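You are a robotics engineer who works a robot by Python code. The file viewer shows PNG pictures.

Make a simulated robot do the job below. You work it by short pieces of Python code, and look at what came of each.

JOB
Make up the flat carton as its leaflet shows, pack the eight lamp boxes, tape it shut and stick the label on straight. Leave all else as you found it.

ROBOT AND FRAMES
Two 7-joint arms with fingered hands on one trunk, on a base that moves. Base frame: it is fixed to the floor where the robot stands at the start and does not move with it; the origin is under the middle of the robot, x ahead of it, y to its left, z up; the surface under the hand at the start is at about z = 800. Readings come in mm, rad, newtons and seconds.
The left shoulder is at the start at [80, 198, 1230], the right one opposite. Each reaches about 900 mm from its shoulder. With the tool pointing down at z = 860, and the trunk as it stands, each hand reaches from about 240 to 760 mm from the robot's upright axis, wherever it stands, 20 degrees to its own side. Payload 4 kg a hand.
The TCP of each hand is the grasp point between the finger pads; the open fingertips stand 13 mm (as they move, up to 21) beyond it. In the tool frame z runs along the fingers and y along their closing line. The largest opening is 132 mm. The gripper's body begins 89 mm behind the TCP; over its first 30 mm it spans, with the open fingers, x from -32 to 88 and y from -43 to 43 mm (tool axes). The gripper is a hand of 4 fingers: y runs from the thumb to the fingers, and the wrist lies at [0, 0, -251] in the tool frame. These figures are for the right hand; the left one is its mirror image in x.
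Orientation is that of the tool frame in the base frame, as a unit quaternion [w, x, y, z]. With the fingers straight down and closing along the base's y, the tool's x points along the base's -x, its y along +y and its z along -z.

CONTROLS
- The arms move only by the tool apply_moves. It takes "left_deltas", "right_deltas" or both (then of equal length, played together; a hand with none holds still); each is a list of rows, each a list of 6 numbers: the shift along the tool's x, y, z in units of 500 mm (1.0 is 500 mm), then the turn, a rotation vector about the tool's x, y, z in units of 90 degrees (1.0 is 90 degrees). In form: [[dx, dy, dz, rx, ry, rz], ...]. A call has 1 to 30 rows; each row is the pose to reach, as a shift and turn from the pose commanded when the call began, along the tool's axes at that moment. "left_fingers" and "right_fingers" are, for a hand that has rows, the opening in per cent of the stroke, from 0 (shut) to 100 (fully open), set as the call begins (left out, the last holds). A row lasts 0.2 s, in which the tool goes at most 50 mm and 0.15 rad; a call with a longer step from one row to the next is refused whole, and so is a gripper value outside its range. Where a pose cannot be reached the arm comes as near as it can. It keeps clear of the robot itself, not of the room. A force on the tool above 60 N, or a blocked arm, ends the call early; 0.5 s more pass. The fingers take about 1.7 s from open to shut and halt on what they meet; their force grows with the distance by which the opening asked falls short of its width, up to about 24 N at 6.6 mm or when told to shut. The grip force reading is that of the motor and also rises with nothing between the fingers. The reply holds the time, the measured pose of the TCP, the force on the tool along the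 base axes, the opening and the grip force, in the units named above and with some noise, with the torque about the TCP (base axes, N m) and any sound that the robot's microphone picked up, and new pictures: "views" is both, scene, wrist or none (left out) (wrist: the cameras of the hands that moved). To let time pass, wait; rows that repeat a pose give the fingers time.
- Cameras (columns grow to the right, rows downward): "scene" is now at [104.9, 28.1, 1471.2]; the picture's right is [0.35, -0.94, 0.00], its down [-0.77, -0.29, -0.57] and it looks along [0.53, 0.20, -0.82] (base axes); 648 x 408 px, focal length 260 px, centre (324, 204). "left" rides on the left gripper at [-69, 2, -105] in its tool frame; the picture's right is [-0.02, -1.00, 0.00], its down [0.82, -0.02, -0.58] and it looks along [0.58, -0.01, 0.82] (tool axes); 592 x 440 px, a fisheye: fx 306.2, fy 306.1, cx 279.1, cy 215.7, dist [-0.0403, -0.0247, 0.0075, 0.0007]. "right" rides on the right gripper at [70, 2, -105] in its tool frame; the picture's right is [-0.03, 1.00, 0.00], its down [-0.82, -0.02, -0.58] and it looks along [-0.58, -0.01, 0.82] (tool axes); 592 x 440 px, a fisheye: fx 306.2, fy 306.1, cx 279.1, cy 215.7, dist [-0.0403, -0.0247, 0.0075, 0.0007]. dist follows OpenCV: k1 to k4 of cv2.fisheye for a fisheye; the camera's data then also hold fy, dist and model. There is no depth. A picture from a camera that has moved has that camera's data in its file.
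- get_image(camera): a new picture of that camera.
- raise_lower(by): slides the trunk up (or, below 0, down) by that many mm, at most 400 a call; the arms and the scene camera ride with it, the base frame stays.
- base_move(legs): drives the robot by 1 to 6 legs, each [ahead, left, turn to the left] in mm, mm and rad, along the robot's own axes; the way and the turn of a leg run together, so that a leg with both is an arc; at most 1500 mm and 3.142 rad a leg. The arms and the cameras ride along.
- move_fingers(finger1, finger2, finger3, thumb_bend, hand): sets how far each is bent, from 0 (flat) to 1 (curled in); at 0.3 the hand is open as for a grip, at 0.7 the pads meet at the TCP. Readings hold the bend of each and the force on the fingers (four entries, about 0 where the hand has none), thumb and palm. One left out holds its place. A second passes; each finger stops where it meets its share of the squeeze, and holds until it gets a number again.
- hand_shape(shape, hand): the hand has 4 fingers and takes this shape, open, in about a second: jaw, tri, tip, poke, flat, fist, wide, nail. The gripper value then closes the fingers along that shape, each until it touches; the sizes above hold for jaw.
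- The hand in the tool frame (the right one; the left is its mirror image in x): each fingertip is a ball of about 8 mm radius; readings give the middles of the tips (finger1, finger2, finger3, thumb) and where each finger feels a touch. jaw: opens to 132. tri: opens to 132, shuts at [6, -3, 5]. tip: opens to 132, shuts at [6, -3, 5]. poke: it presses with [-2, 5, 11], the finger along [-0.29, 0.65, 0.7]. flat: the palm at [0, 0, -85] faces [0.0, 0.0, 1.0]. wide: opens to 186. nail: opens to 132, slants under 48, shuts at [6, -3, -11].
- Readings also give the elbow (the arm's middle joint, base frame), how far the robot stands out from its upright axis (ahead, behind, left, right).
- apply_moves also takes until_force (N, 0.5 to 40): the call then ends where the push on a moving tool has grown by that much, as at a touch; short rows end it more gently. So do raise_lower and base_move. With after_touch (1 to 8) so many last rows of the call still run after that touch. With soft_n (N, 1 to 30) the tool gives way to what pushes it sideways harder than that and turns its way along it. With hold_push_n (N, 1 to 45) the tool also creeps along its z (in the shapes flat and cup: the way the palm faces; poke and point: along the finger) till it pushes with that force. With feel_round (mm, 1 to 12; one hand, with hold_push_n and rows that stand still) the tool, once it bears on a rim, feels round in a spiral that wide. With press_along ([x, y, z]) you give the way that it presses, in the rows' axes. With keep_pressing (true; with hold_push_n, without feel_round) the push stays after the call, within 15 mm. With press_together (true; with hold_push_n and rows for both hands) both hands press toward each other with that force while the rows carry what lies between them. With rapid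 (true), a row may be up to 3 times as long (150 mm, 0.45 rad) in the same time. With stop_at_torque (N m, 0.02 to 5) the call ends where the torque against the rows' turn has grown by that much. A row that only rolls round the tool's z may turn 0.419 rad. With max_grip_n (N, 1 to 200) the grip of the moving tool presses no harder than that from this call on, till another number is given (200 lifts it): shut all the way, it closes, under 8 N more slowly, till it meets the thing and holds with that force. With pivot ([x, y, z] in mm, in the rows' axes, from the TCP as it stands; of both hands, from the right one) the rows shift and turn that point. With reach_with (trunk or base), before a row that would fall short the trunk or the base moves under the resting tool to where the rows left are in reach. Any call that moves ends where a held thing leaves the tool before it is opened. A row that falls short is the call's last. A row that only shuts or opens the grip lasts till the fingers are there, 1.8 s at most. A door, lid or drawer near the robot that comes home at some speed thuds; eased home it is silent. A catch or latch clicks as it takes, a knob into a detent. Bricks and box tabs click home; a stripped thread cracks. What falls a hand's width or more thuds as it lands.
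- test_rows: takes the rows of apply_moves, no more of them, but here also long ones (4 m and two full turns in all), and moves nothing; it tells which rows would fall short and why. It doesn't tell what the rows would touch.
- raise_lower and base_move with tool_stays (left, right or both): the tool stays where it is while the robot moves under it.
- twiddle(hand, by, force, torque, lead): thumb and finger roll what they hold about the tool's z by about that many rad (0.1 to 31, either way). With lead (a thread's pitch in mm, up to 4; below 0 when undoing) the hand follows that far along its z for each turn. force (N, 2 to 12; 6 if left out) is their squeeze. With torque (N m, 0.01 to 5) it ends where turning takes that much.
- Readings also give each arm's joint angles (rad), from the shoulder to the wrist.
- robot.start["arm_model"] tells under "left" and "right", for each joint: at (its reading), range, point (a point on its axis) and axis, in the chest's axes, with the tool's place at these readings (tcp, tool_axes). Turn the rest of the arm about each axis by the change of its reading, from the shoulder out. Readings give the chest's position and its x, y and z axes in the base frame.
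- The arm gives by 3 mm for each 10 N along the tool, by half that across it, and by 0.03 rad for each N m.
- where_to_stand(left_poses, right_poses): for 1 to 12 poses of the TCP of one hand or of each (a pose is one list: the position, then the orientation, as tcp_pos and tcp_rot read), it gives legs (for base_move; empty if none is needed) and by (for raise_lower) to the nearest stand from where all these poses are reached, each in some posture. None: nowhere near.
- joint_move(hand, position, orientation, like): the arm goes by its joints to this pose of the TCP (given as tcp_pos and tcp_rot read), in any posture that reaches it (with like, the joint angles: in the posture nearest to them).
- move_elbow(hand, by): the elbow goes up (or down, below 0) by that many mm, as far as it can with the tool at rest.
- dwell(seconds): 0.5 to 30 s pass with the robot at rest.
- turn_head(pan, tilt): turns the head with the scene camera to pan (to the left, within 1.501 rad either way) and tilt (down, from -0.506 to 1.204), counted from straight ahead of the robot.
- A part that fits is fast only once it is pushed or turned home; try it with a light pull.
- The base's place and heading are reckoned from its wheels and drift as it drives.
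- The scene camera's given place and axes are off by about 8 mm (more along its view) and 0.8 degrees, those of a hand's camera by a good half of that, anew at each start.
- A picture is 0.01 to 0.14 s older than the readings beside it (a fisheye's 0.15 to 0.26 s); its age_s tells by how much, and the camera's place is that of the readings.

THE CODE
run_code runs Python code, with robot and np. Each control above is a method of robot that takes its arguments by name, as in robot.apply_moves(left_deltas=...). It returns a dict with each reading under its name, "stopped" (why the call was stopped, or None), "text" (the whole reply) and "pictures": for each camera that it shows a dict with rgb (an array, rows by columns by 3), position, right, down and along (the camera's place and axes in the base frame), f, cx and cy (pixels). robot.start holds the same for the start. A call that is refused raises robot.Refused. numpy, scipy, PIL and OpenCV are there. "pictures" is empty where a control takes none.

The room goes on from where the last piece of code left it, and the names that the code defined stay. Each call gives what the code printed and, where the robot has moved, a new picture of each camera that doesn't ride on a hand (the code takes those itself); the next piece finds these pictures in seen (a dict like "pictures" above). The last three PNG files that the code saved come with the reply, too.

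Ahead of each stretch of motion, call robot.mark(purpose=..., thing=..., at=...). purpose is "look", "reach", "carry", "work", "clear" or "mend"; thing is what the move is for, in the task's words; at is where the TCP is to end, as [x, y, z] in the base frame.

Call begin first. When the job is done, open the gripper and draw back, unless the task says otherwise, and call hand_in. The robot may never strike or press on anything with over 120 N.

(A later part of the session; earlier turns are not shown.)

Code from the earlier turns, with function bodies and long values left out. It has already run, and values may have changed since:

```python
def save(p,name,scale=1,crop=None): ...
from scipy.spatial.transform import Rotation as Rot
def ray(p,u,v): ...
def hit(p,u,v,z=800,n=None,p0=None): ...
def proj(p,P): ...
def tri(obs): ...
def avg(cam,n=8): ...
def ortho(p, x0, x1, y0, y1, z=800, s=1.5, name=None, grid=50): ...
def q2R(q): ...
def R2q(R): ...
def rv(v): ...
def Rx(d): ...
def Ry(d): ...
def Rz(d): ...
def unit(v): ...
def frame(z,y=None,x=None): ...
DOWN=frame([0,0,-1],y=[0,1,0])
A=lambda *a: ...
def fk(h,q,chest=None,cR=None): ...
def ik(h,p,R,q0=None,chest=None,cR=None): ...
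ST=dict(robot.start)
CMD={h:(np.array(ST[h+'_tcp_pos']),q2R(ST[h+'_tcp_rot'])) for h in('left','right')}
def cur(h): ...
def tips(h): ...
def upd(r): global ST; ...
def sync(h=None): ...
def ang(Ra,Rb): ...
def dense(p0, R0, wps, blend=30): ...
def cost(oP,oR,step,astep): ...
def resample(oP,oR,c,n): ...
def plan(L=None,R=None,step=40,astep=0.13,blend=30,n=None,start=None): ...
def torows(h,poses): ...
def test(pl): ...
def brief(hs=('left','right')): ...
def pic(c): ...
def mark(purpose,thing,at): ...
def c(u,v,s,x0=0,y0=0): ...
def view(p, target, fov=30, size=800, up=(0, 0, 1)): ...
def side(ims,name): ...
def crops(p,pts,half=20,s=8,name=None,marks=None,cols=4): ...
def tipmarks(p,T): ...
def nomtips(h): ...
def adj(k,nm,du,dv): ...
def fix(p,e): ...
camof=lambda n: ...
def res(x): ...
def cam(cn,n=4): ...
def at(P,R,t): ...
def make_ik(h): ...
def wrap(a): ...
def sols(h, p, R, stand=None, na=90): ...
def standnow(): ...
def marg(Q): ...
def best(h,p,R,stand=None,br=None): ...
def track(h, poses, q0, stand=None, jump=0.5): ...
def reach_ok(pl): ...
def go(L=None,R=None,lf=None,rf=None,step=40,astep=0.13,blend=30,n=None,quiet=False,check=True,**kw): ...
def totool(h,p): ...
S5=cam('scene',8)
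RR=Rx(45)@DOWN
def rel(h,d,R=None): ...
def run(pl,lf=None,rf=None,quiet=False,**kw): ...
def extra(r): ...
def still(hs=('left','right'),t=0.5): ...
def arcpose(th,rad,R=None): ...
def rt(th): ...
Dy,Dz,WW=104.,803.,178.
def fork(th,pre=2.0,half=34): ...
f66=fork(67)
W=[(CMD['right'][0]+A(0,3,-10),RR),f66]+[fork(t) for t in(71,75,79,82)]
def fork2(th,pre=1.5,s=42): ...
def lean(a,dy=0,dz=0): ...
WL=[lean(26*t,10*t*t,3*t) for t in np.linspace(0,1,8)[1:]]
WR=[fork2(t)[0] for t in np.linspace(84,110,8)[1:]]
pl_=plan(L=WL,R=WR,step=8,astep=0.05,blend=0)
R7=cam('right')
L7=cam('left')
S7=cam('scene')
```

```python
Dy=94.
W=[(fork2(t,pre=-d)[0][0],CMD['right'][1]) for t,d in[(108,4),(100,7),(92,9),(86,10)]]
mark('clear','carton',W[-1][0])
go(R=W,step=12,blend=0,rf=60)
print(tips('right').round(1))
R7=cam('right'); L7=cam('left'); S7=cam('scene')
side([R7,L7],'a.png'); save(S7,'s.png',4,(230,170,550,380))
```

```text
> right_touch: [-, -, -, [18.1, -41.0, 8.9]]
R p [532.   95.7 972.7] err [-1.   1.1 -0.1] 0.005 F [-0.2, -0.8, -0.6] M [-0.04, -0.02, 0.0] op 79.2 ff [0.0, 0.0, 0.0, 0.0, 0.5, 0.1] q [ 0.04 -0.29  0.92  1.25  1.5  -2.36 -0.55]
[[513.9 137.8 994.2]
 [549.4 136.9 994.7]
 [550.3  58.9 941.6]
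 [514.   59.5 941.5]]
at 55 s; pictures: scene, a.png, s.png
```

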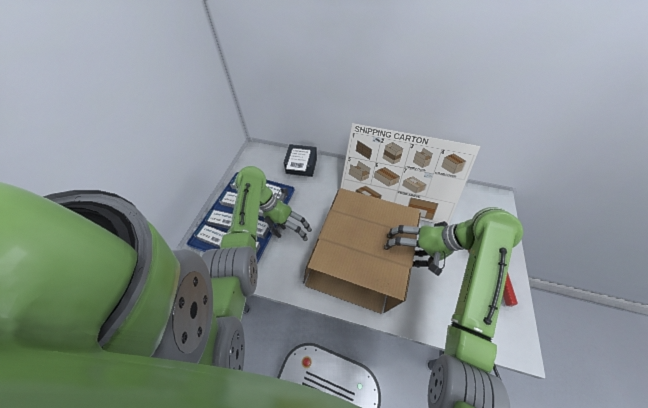

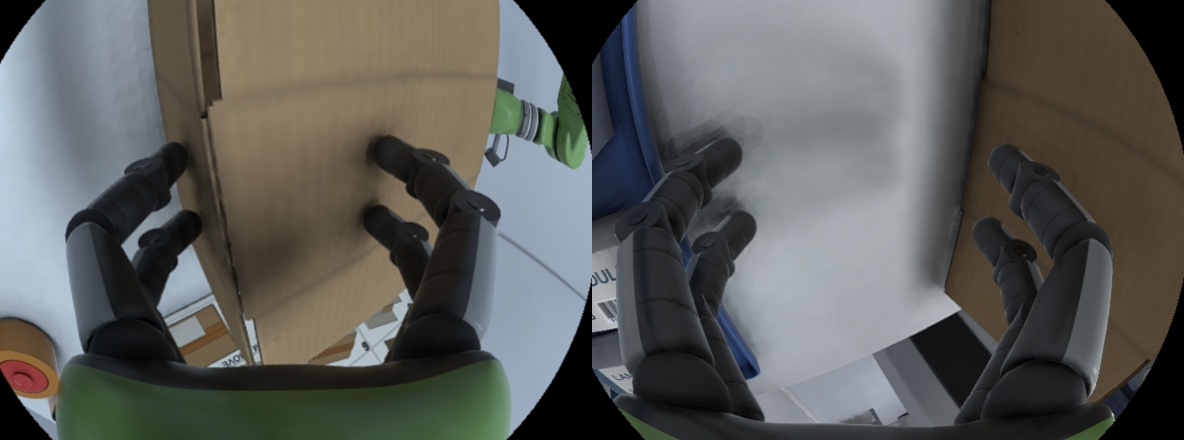

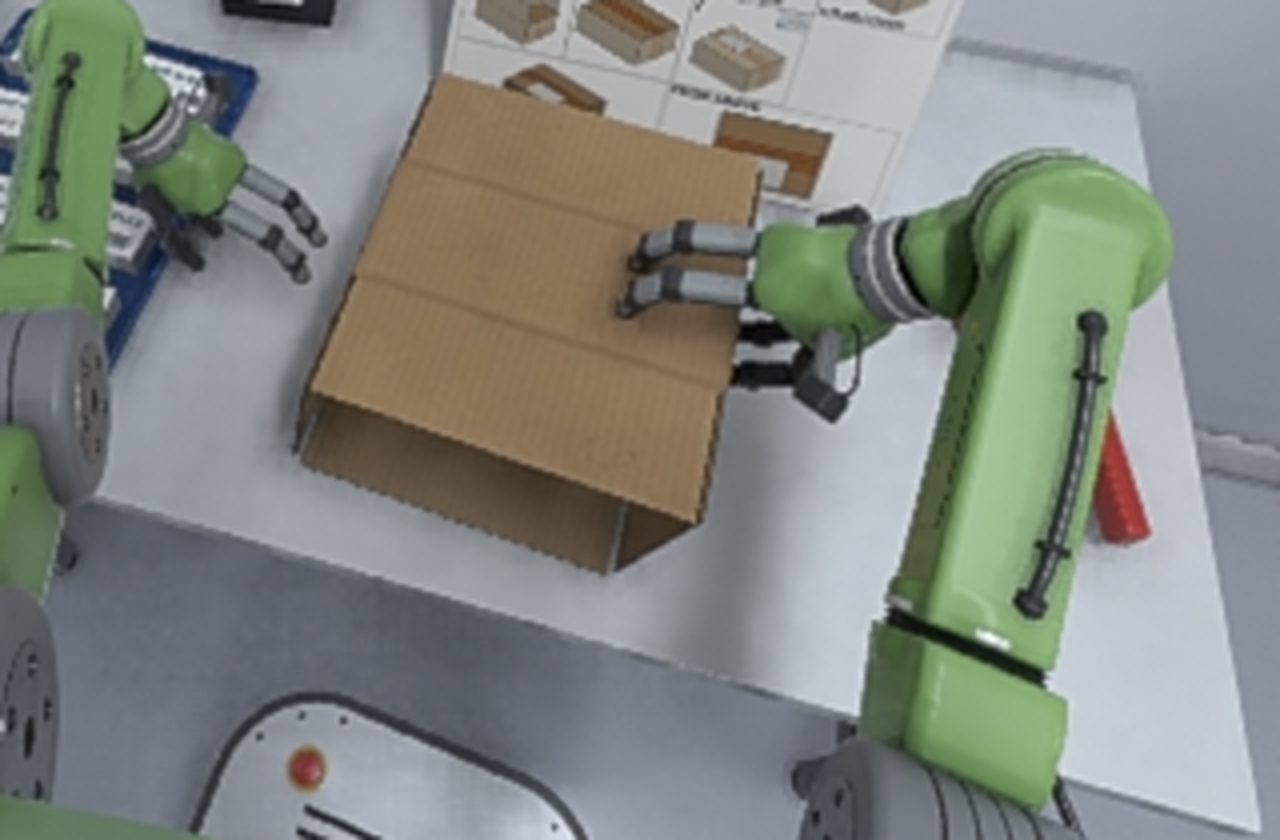

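```python
def sq(h,cen,Rc,half,al,be,flip=1,gap=0):
    # squeeze pose on the wall at +-half along carton y; Rc carton rotation
    sg=1 if h=='left' else -1; a=np.radians(al)
    z=A(np.sin(a),-sg*np.cos(a),0); e=A(np.cos(a),sg*np.sin(a),0)
    R=Ry(be)@frame(z,x=-e*flip); R=Rc@R
    return (at(cen+Rc@A(0,sg*(half+8+gap),0),R,A(18*flip,0,5)),R)
c0=A(537,221,892); c1=A(520,200,942)
for al in(35,50,62):
  for be in(0,15,30):
    for h in('left','right'):
      for flip in(1,-1):
        ps=[sq(h,c0+(c1-c0)*t+A(0,0,60*np.sin(np.pi*t)),Ry(90*t),130,al,be,flip) for t in np.linspace(0,1,12)]
        pre=plan(**{h[0].upper():[ps[0]]})[h]
        m,path=track(h,pre+ps,ST[h+'_joint angles'])
        print(al,be,h,flip,m,(path[len(pre)],path[-1]) if m>-5 else path)
```

```text
35 0 left 1 -7 21
35 0 left -1 0.48 (array([ 0.69,  0.02,  0.26,  0.76,  2.2 , -2.01, -1.43]), array([ 0.48, -0.2 ,  1.08,  0.56,  1.76, -2.38,  0.5 ]))
35 0 right 1 0.6 (array([ 0.4 , -0.24,  0.46,  0.82,  2.18, -1.67, -1.6 ]), array([ 0.34, -0.29,  1.03,  0.75,  1.73, -2.26,  0.55]))
35 0 right -1 -7 13
35 15 left 1 -7 19
35 15 left -1 0.32 (array([ 0.69, -0.12,  0.46,  0.82,  2.03, -1.94, -1.15]), array([ 0.44, -0.03,  1.01,  0.4 ,  1.83, -2.54,  0.79]))
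35 15 right 1 0.44 (array([ 0.4 , -0.41,  0.77,  0.74,  1.99, -1.59, -1.34]), array([ 0.31, -0.14,  0.99,  0.58,  1.81, -2.42,  0.84]))
35 15 right -1 -7 13
35 30 left 1 -7 17
35 30 left -1 0.16 (array([ 0.66, -0.16,  0.5 ,  0.92,  1.89, -1.94, -0.82]), array([ 0.41,  0.18,  0.89,  0.19,  1.89, -2.66,  1.03]))
35 30 right 1 0.29 (array([ 0.38, -0.25,  0.32,  1.25,  1.8 , -1.61, -0.85]), array([ 0.29,  0.05,  0.94,  0.33,  1.88, -2.55,  1.07]))
35 30 right -1 -7 14
50 0 left 1 -7 22
50 0 left -1 0.47 (array([ 0.7 , -0.29,  0.48,  0.85,  2.18, -1.7 , -1.59]), array([ 0.38, -0.35,  1.19,  0.76,  1.52, -2.32,  0.58]))
50 0 right 1 0.57 (array([ 0.32, -0.44,  0.47,  1.02,  2.23, -1.3 , -1.81]), array([ 0.23, -0.38,  1.09,  0.95,  1.5 , -2.24,  0.68]))
50 0 right -1 -7 14
50 15 left 1 -7 19
50 15 left -1 0.38 (array([ 0.69, -0.4 ,  0.56,  1.05,  1.92, -1.6 , -1.25]), array([ 0.34, -0.14,  1.21,  0.42,  1.58, -2.48,  0.81]))
50 15 right 1 0.45 (array([ 0.31, -0.52,  0.49,  1.24,  1.88, -1.17, -1.38]), array([ 0.21, -0.21,  1.16,  0.59,  1.58, -2.41,  0.91]))
50 15 right -1 -7 14
50 30 left 1 -7 16
50 30 left -1 0.18 (array([ 0.64, -0.39,  0.51,  1.26,  1.69, -1.61, -0.85]), array([ 0.31,  0.14,  1.02,  0.22,  1.72, -2.69,  1.1 ]))
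50 30 right 1 0.24 (array([ 0.29, -0.49,  0.43,  1.44,  1.56, -1.21, -0.88]), array([ 0.19,  0.05,  1.02,  0.36,  1.74, -2.63,  1.19]))
50 30 right -1 -7 14
62 0 left 1 -7 21
62 0 left -1 0.47 (array([ 0.65, -0.45,  0.46,  1.03,  2.21, -1.42, -1.74]), array([ 0.28, -0.36,  1.07,  1.06,  1.4 , -2.4 ,  0.75]))
62 0 right 1 0.44 (array([ 0.15, -0.5 ,  0.33,  1.21,  2.41, -0.94, -2.1 ]), array([ 0.12, -0.33,  0.92,  1.23,  1.38, -2.35,  0.89]))
62 0 right -1 -7 15
62 15 left 1 -7 18
62 15 left -1 0.34 (array([ 0.63, -0.46,  0.32,  1.41,  1.82, -1.28, -1.32]), array([ 0.25, -0.18,  1.24,  0.55,  1.45, -2.52,  0.92]))
62 15 right 1 0.38 (array([ 0.14, -0.43,  0.03,  1.66,  1.78, -0.73, -1.46]), array([ 0.11, -0.24,  1.28,  0.56,  1.39, -2.4 ,  0.95]))
62 15 right -1 -7 14
62 30 left 1 -7 16
62 30 left -1 0.17 (array([ 0.57, -0.5 ,  0.41,  1.53,  1.49, -1.31, -0.87]), array([ 0.22,  0.13,  1.1 ,  0.2 ,  1.55, -2.69,  1.12]))
62 30 right 1 0.18 (array([ 0.13, -0.51,  0.21,  1.73,  1.25, -0.84, -0.75]), array([ 0.1 ,  0.08,  1.07,  0.35,  1.62, -2.68,  1.26]))
62 30 right -1 -7 15
at 55 s; pictures: none, as the robot has not moved
```

```python
AL,BE=38,15
pre=sq('left',c0+A(0,0,55),np.eye(3),130,AL,BE,-1,gap=135)
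Rmid=CMD['left'][1]@rv(Rot.from_matrix(CMD['left'][1].T@pre[1]).as_rotvec()*0.25)
mark('reach','carton, left end wall',pre[0])
go(L=[(A(533,475,925),Rmid),pre],lf=60,astep=0.145)
W=[fork2(t,pre=pz,s=44)[0] for t,pz in[(90,-3),(96,0.5),(102,1.5),(108,2),(114,2)]]
mark('work','carton: press it past square to set the creases',fork2(132)[0][0])
go(R=W,step=14,blend=0,rf=54)
```

```text
> right_touch: [-, -, -, [17.9, -40.9, 9.4]]
L p [549.2 509.2 944.9] err [1.5 0.2 0.8] 0.004 F [0.3, 0.5, 0.6] M [0.01, -0.01, -0.03] op 77.4 ff [0.0, 0.1, 0.1, 0.1, 0.0, 0.0] q [ 0.94  0.11  0.48  0.68  2.14 -2.26 -0.9 ]
  > right_touch: [[19.2, 42.0, 11.2], [-18.2, 40.4, 10.3], -, -]
  > stopped in row 7 (right hand): the held thing left the tool; the commanded pose is now the measured one
STOPPED
R p [533.7 164.2 967.1] err [0.7 4.6 6.6] 0.028 F [-2.3, 0.5, 3.1] M [0.18, -0.01, 0.08] op 71.1 ff [2.2, 1.8, 0.0, 0.0, 0.0, 0.1] q [-0.12 -0.26  0.87  1.26  1.39 -2.17 -0.55]
at 61 s; pictures: scene
```

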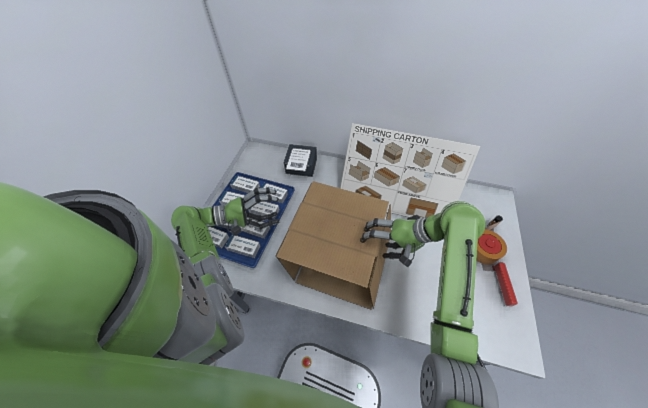

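```python
sync('right')
print(tips('right').round(1))
R7=cam('right'); L7=cam('left'); S7=cam('scene')
side([R7,L7],'a.png'); save(S7,'s.png',4,(230,170,550,380))
```

```text
[[516.  203.9 989.3]
 [551.5 204.  989.4]
 [552.1 132.6 938.2]
 [516.5 131.3 937.7]]
at 61 s; pictures: a.png, s.png
```

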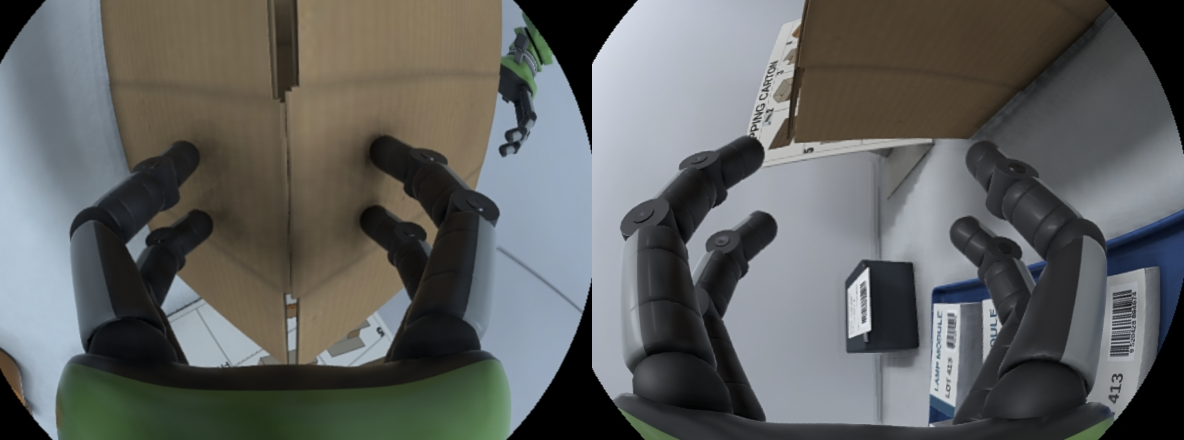

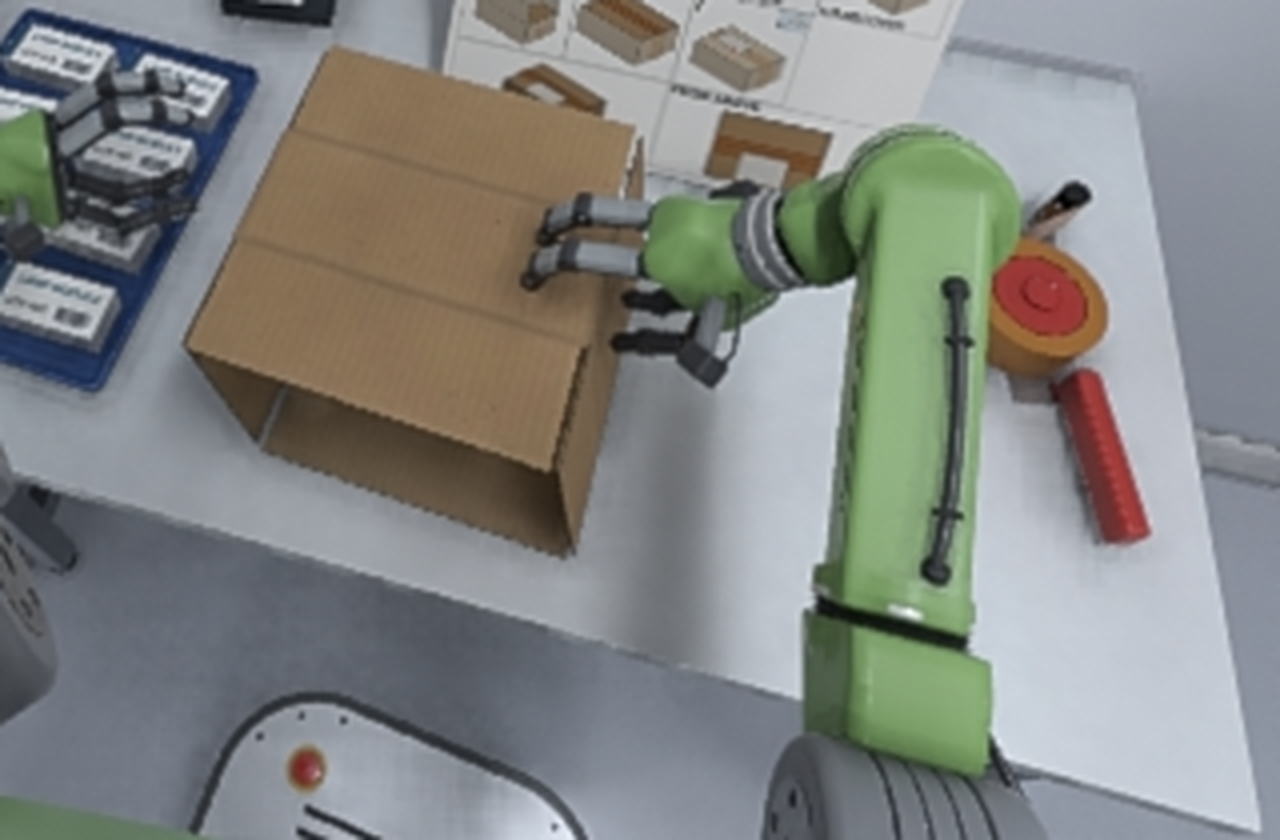

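```python
p0,R0=CMD['right']
W=[(p0+A(0,178*(np.sin(np.radians(d))-np.sin(np.radians(10))),178*(np.cos(np.radians(d))-np.cos(np.radians(10)))-2.0),R0) for d in(12,18,24,30,36,42)]
mark('work','carton: press it past square to set the creases',W[-1][0])
go(R=W,step=14,blend=0); brief(['left'])
print(tips('right').round(1))
R7=cam('right'); L7=cam('left'); S7=cam('scene')
side([R7,L7],'a.png'); save(S7,'s.png',4,(200,170,520,380))
```

```text
> left_touch: [-, -, -, [-21.7, -46.4, 6.6]]
  > right_touch: [-, -, [-14.0, -45.6, 13.1], [22.5, -48.2, 12.2]]
R p [533.  244.4 929.3] err [-0.7 -8.   7.2] 0.043 F [-1.7, -14.1, 22.3] M [-1.28, 0.13, -0.07] op 71.1 ff [0.0, 0.0, 14.0, 0.0, 12.6, 0.0] q [-0.34 -0.14  0.73  1.19  1.14 -1.89 -0.58]
L p [548.2 511.5 946.4] err [0.5 2.5 2.3] 0.013 F [1.4, 8.5, -2.2] M [0.37, -0.04, -0.16] op 78.7 ff [0.1, 0.0, 0.1, 0.0, 7.4, 0.1] q [ 0.94  0.12  0.48  0.68  2.14 -2.26 -0.91]
[[514.3 283.  948.9]
 [550.6 283.3 948.7]
 [551.5 208.6 902.4]
 [514.9 209.2 901.4]]
at 64 s; pictures: scene, a.png, s.png
```

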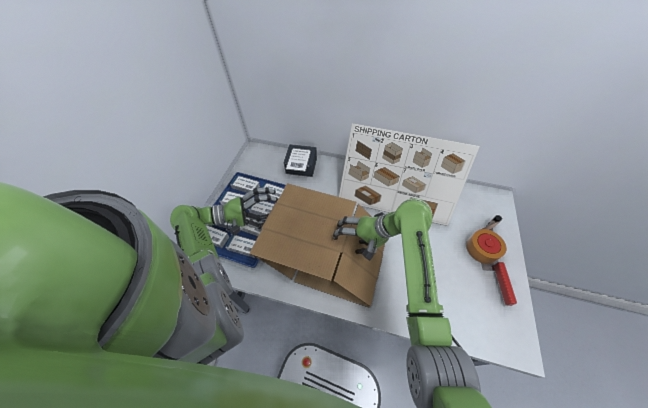

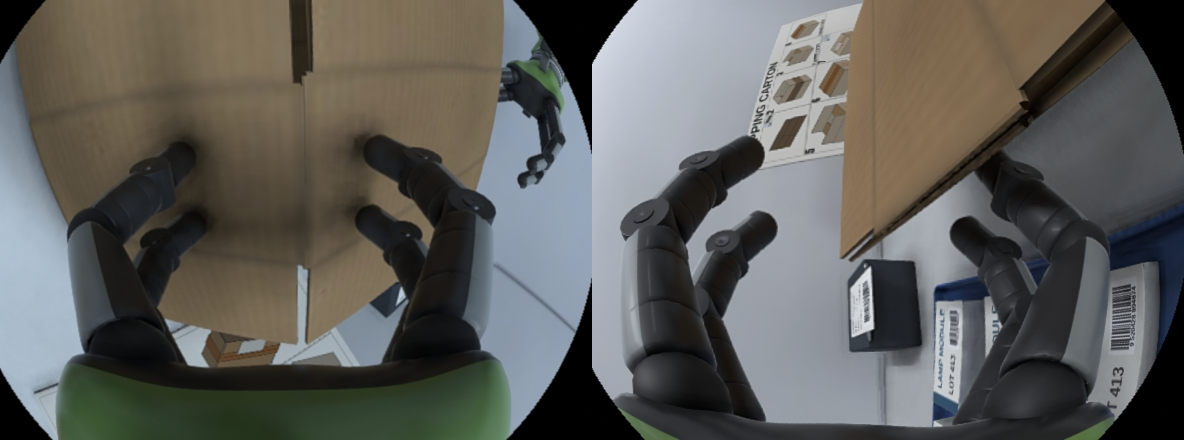

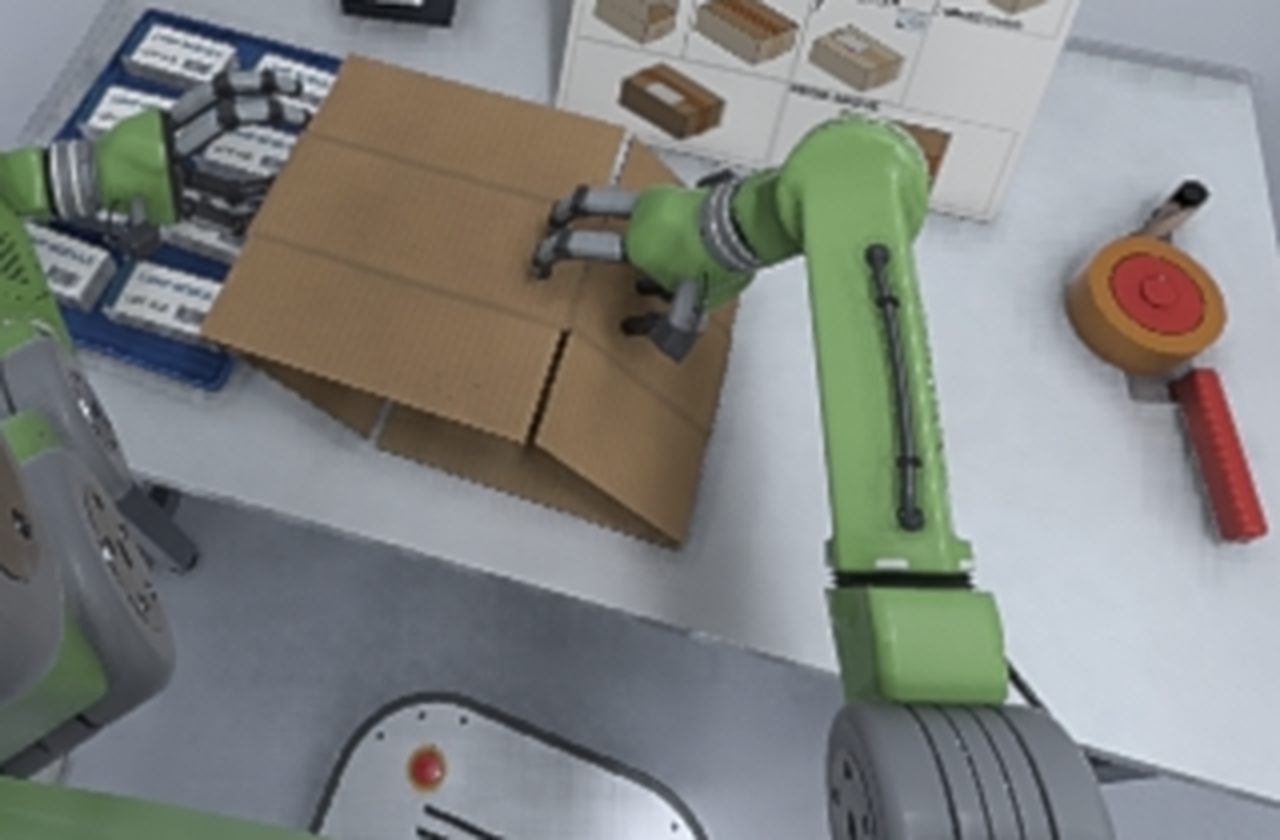

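```python
p0,R0=CMD['right']
c0=A(537,262,892)
preR=sq('right',c0+A(0,0,10),np.eye(3),130,AL,BE,1,gap=45)
W=[(p0+A(0,-12,12),R0),(p0+A(0,-45,36),R0),(p0+A(0,-90,52),R0),(p0+A(0,-140,56),R0)]
mark('clear','carton',W[-1][0])
go(R=W,step=16,blend=5)
print(tips('right').round(1))
R7=cam('right'); L7=cam('left'); S7=cam('scene')
side([R7,L7],'a.png'); save(S7,'s.png',4,(200,170,520,380))
```

```text
R p [531.2 113.8 977.4] err [-2.5  1.4 -0.7] 0.011 F [-0.1, 0.4, 0.6] M [0.03, 0.04, 0.0] op 71.3 ff [0.0, 0.0, 0.0, 0.0, 0.1, 0.1] q [ 0.01 -0.31  0.96  1.23  1.48 -2.31 -0.56]
[[512.5 151.7 998.3]
 [548.8 152.1 997.9]
 [549.1  80.7 947.8]
 [514.2  80.6 948.5]]
at 66 s; pictures: scene, a.png, s.png
```

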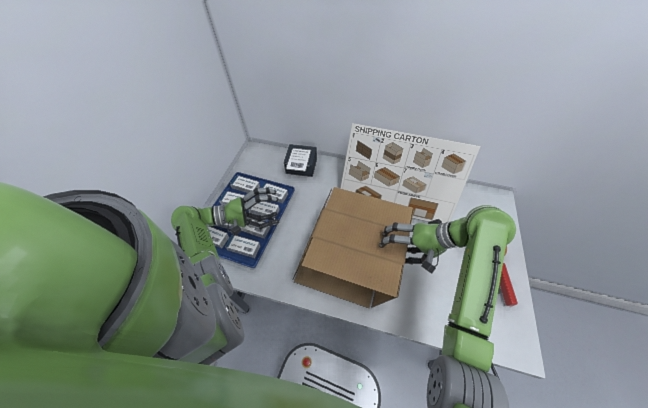

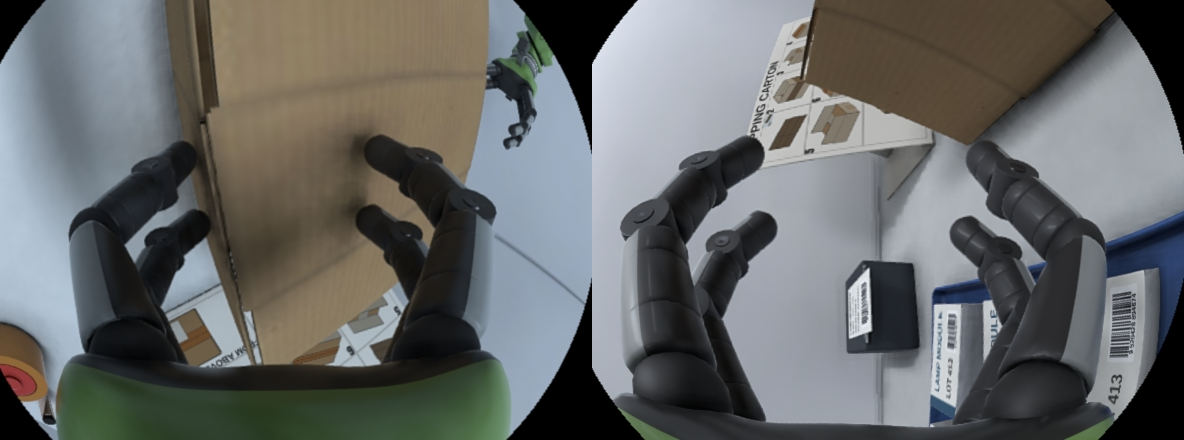

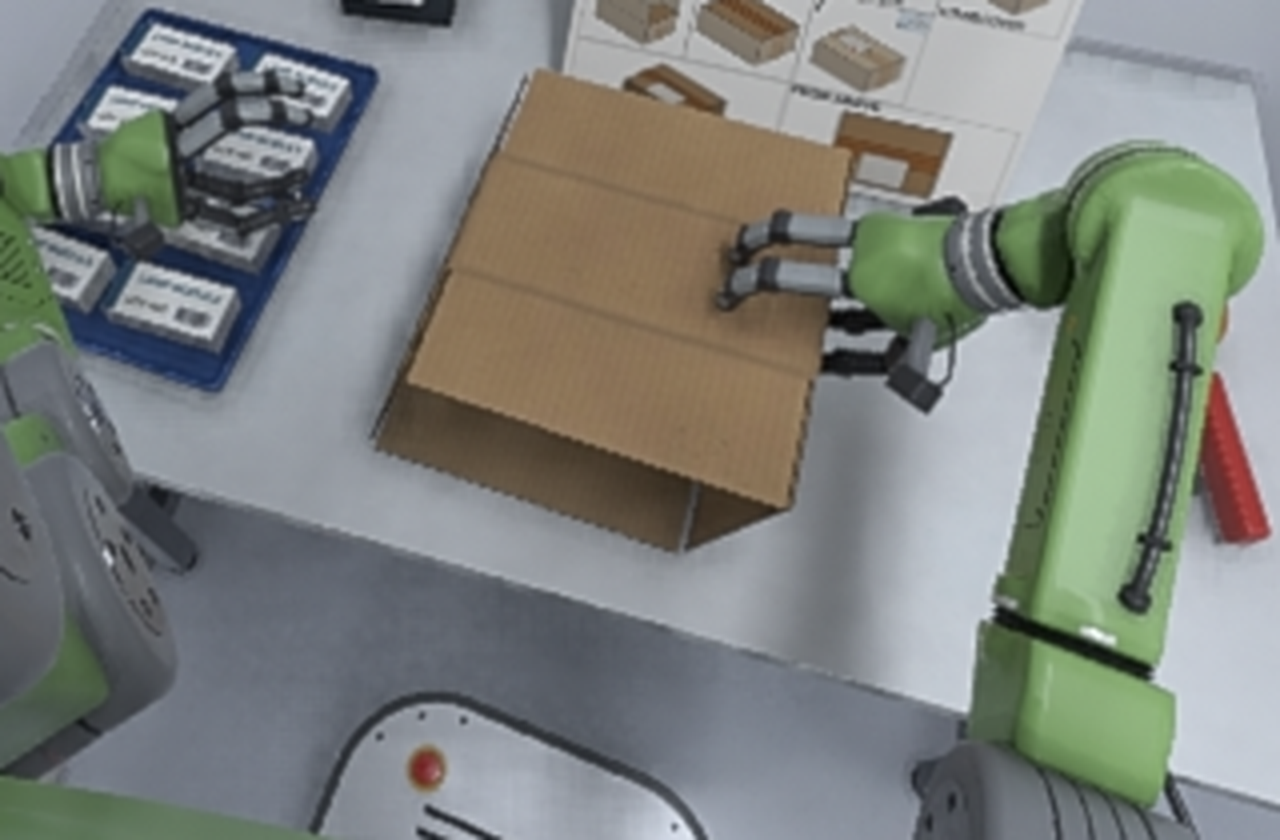

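```python
px=dict(A=(377,449),D=(680,550),C=(790,506),B=(410,383),Bf=(536,69),Cf=(850,151))
px={k:c(u,v,4,200,170) for k,(u,v) in px.items()}
crops(S7,list(px.values()),8,14,'a.png',cols=6)
Ap=hit(S7,*px['A'],z=802); Dp=hit(S7,*px['D'],z=802); print(Ap,Dp,np.linalg.norm(Ap-Dp))
n=unit(np.cross(Ap-Dp,[0,0,1]))
for k in'BC': print(k,hit(S7,*px[k],n=n,p0=Ap))
for k in('Bf','Cf','B','C'): print(k,hit(S7,*px[k],z=979))
print(ST['chest position'],ST['chest axes'],S7['raw']['position'],S5['raw']['position'],S7['along'],S5['along'])
ortho(S7,300,950,-400,850,801,1.1,'o.png')
```

```text
[387.39272972 378.78647398 802.        ] [398.21926328 127.03312547 802.        ] 251.98603595763512
B [389.17318459 337.38490507 978.70513821]
C [400.12804966  82.64741697 975.82567625]
Bf [671.35359411 347.41535693 979.        ]
Cf [680.98540645  93.8149608  979.        ]
B [389.07398657 337.3205771  979.        ]
C [399.01265959  83.16898889 979.        ]
[69.9, 171.8, 1396.4] [[1.0, -0.002, -0.0017], [0.002, 1.0, -0.0007], [0.0017, 0.0007, 1.0]] [ 174.3  197.9 1638.1] [ 174.4  196.3 1641.3] [ 0.53343755  0.19861177 -0.82219082] [ 0.53339447  0.19945259 -0.82201521]
at 66 s; pictures: a.png, o.png
```

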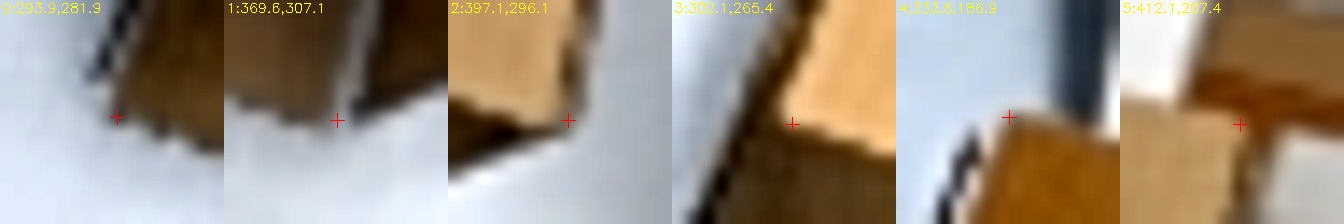

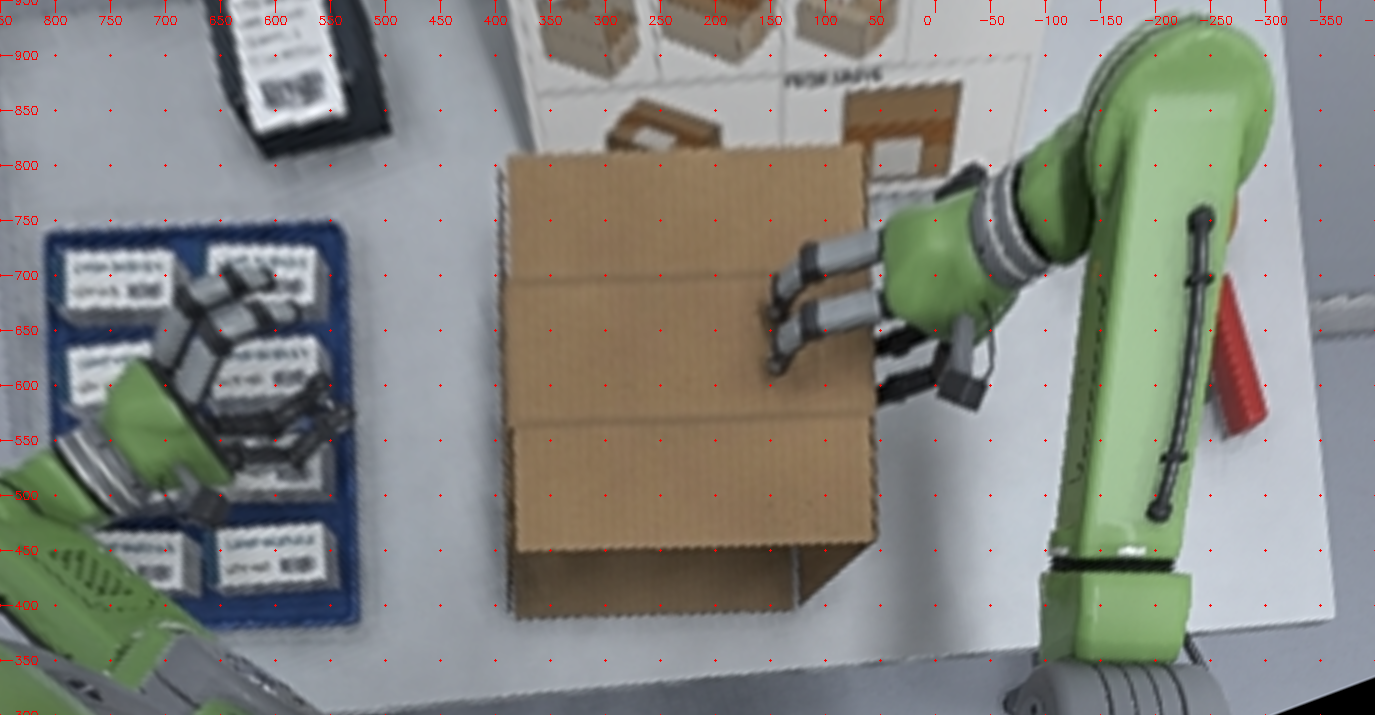

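```python
c0=A(535,257,893); Rc0=Rz(2.3); HALF=130.5
preR=sq('right',c0,Rc0,HALF,AL,BE,1,gap=50); preL=sq('left',c0,Rc0,HALF,AL,BE,-1,gap=14)
p0,R0=CMD['right']; Rm=R0@rv(Rot.from_matrix(R0.T@preR[1]).as_rotvec()*0.3)
pl_=plan(L=[(preL[0]+A(0,25,15),preL[1]),preL],R=[(A(536,25,965),Rm),preR],astep=0.14,blend=25)
print(len(pl_['left']),reach_ok(pl_))
# least clearance of the right tips from the carton's leaning wall
for p,R in pl_['right']:
    T=np.array([[18,47,5],[-18,47,5],[-18,-47,5],[18,-47,5]])@R.T+p
    print(p.round(),np.round([max(127-(t[2]-803)*0.242-t[1],t[2]-980)-8 for t in T]))
```

```text
8 True
[535.  76. 973.] [12. 12. 44. 41.]
[536.  42. 967.] [10. 10. 77. 71.]
[538.  32. 956.] [ 6. 15. 88. 79.]
[541.  33. 944.] [10. 22. 86. 74.]
[544.  38. 930.] [11. 26. 81. 66.]
[547.  44. 917.] [13. 30. 75. 57.]
[551.  49. 903.] [15. 35. 69. 49.]
[554.  54. 890.] [17. 40. 63. 40.]
at 66 s; pictures: scene
```

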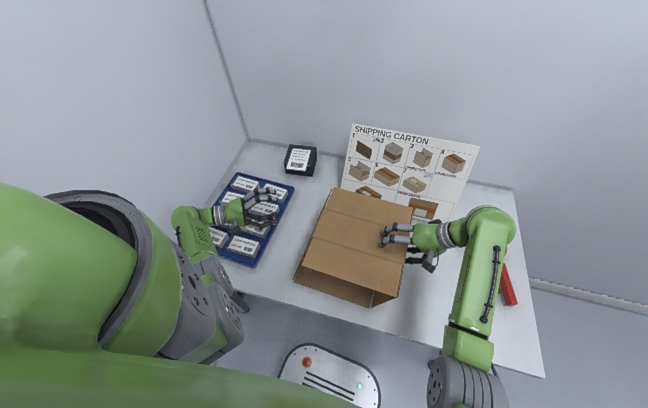

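```python
mark('reach','carton, its two end walls',preR[0])
run(pl_,lf=60,rf=60)
gL=sq('left',c0,Rc0,HALF,AL,BE,-1,gap=0); gR=sq('right',c0,Rc0,HALF,AL,BE,1,gap=0)
mark('work','carton: hold it square between the hands',gR[0])
go(L=[gL],R=[gR],step=8)
print(tips('left').round(1),tips('right').round(1))
R7=cam('right'); L7=cam('left'); S7=cam('scene')
side([R7,L7],'a.png'); save(S7,'s.png',4,(200,170,520,380))
```

```text
L p [540.9 425.1 890.6] err [1.9 0.3 0.5] 0.006 F [-0.3, -0.1, 0.2] M [-0.03, -0.03, 0.01] op 78.2 ff [0.1, 0.0, 0.0, 0.0, 0.0, 0.0] q [ 0.82 -0.09  0.44  0.82  2.03 -2.   -1.12]
R p [550.9  51.5 889.1] err [-3.  -2.6 -1. ] 0.010 F [-0.3, -0.1, -0.1] M [0.03, 0.0, 0.02] op 78.9 ff [0.0, 0.0, 0.2, 0.1, 0.0, 0.0] q [ 0.44 -0.3   0.49  1.    1.96 -1.62 -1.23]
  > left_touch: [-, -, -, [-22.1, -45.7, 13.0]]
  > right_touch: [-, [-19.7, 41.6, 6.4], -, [21.0, -43.2, 8.2]]
L p [541.4 415.9 893.3] err [1.8 5.1 3.2] 0.004 F [1.4, 7.8, 4.1] M [0.17, 0.06, -0.12] op 73.3 ff [0.0, 0.0, 0.1, 0.0, 8.3, 0.1] q [ 0.8  -0.13  0.46  0.85  2.02 -1.97 -1.12]
R p [548.8 100.5 890.5] err [-3.1 -3.5  0.4] 0.018 F [-1.7, -10.0, 2.4] M [-0.08, 0.23, 0.73] op 79.5 ff [0.0, 0.5, 0.1, 0.0, 2.5, 0.1] q [ 0.28 -0.35  0.49  1.06  1.93 -1.45 -1.27]
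[[542.9 400.8 941.3]
 [570.2 424.2 934.7]
 [545.6 424.1 844.5]
 [520.5 400.2 855.5]] [[550.7 116.5 940. ]
 [578.4  95.1 931.7]
 [552.8  92.1 840.5]
 [524.1 113.9 847.2]]
at 70 s; pictures: scene, a.png, s.png
```

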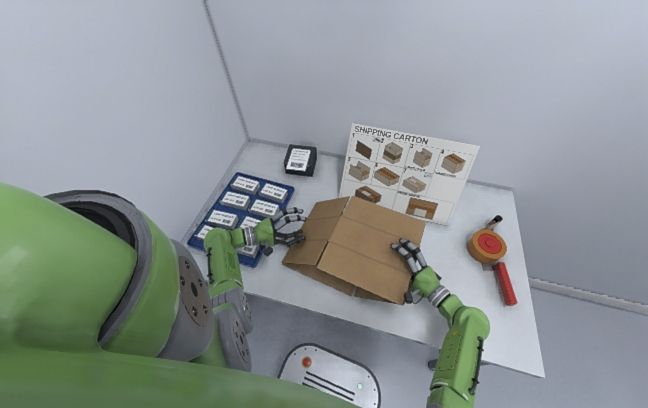

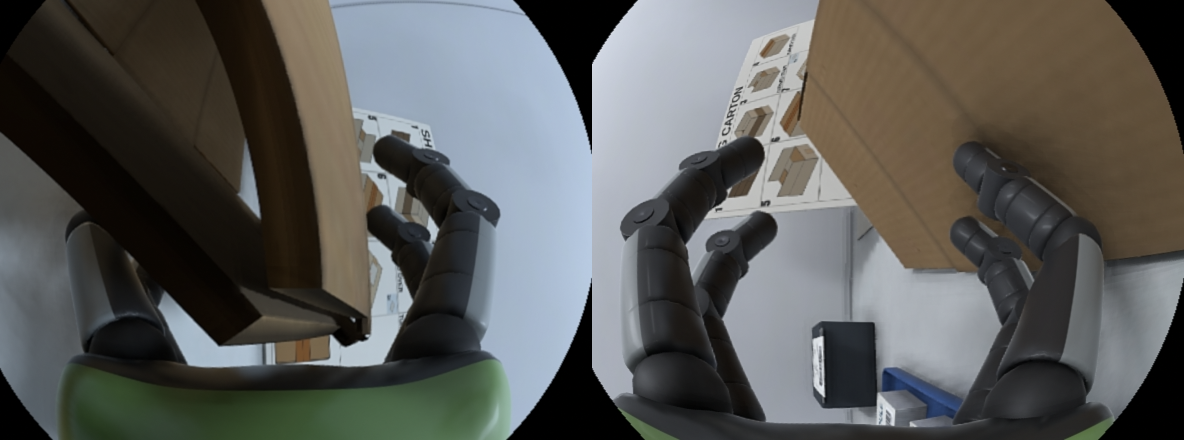

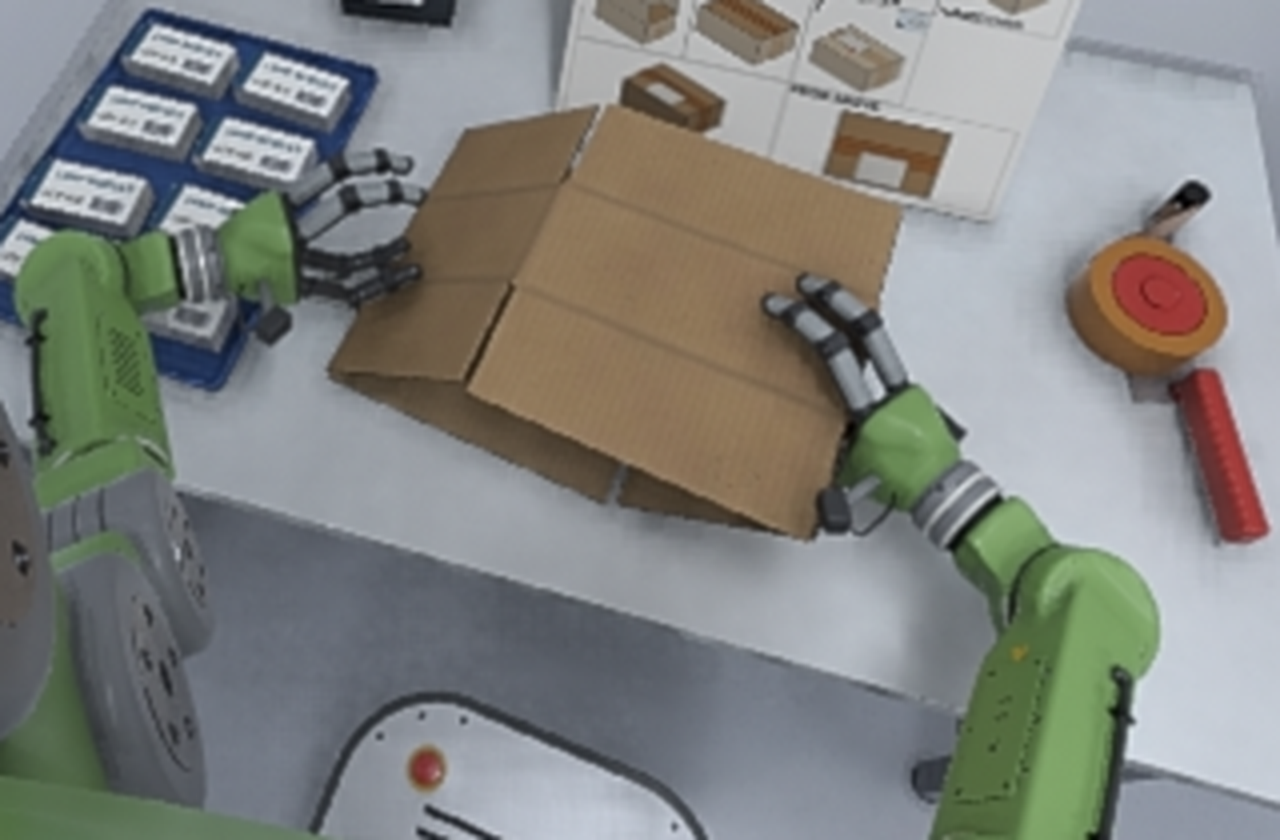

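```python
mark('mend','carton',CMD['right'][0]+A(0,-60,0))
go(L=[rel('left',[0,35,8])],R=[rel('right',[-5,-60,0])],step=15)
Sa=cam('scene',2); still(t=2.0)
print(tips('left').round(1),tips('right').round(1))
R7=cam('right'); L7=cam('left'); S7=cam('scene')
side([R7,L7],'a.png'); save(S7,'s.png',4,(200,170,520,380)); save(Sa,'b.png',4,(200,170,520,380))
```

```text
L p [540.8 447.3 898.2] err [1.2 1.5 0.1] 0.004 F [-0.2, -0.1, -0.7] M [0.01, -0.01, -0.01] op 79.4 ff [0.0, 0.1, 0.0, 0.0, 0.0, 0.0] q [ 0.86 -0.05  0.44  0.79  2.05 -2.06 -1.08]
R p [545.4  43.6 891. ] err [-1.5 -0.4  0.9] 0.010 F [-0.2, 0.1, 0.0] M [0.04, -0.02, -0.01] op 79.8 ff [0.1, 0.0, 0.0, 0.0, 0.1, 0.0] q [ 0.48 -0.31  0.48  1.02  1.96 -1.66 -1.21]
  > left_mean force: [0.03, 0.13, 0.01]
  > right_mean force: [-0.17, 0.01, -0.01]
L p [540.8 447.2 898.2] err [1.2 1.4 0.1] 0.004 F [0.1, -0.2, 0.1] M [-0.03, 0.03, 0.01] op 79.4 ff [0.0, 0.0, 0.0, 0.0, 0.0, 0.0] q [ 0.86 -0.05  0.44  0.79  2.05 -2.06 -1.08]
R p [545.4  43.6 891.5] err [-1.5 -0.4  1.4] 0.010 F [-0.7, 1.4, 0.5] M [-0.02, 0.0, 0.0] op 79.8 ff [0.0, 0.0, 0.0, 0.0, 0.0, 0.1] q [ 0.48 -0.31  0.49  1.02  1.96 -1.66 -1.21]
[[542.4 432.5 946.4]
 [569.6 455.9 939.5]
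 [545.  455.  849.3]
 [518.1 431.7 854.9]] [[547.3  59.6 941. ]
 [574.7  37.8 932.9]
 [549.5  35.1 841.5]
 [521.4  59.2 849. ]]
at 74 s; pictures: scene, a.png, s.png, b.png
```

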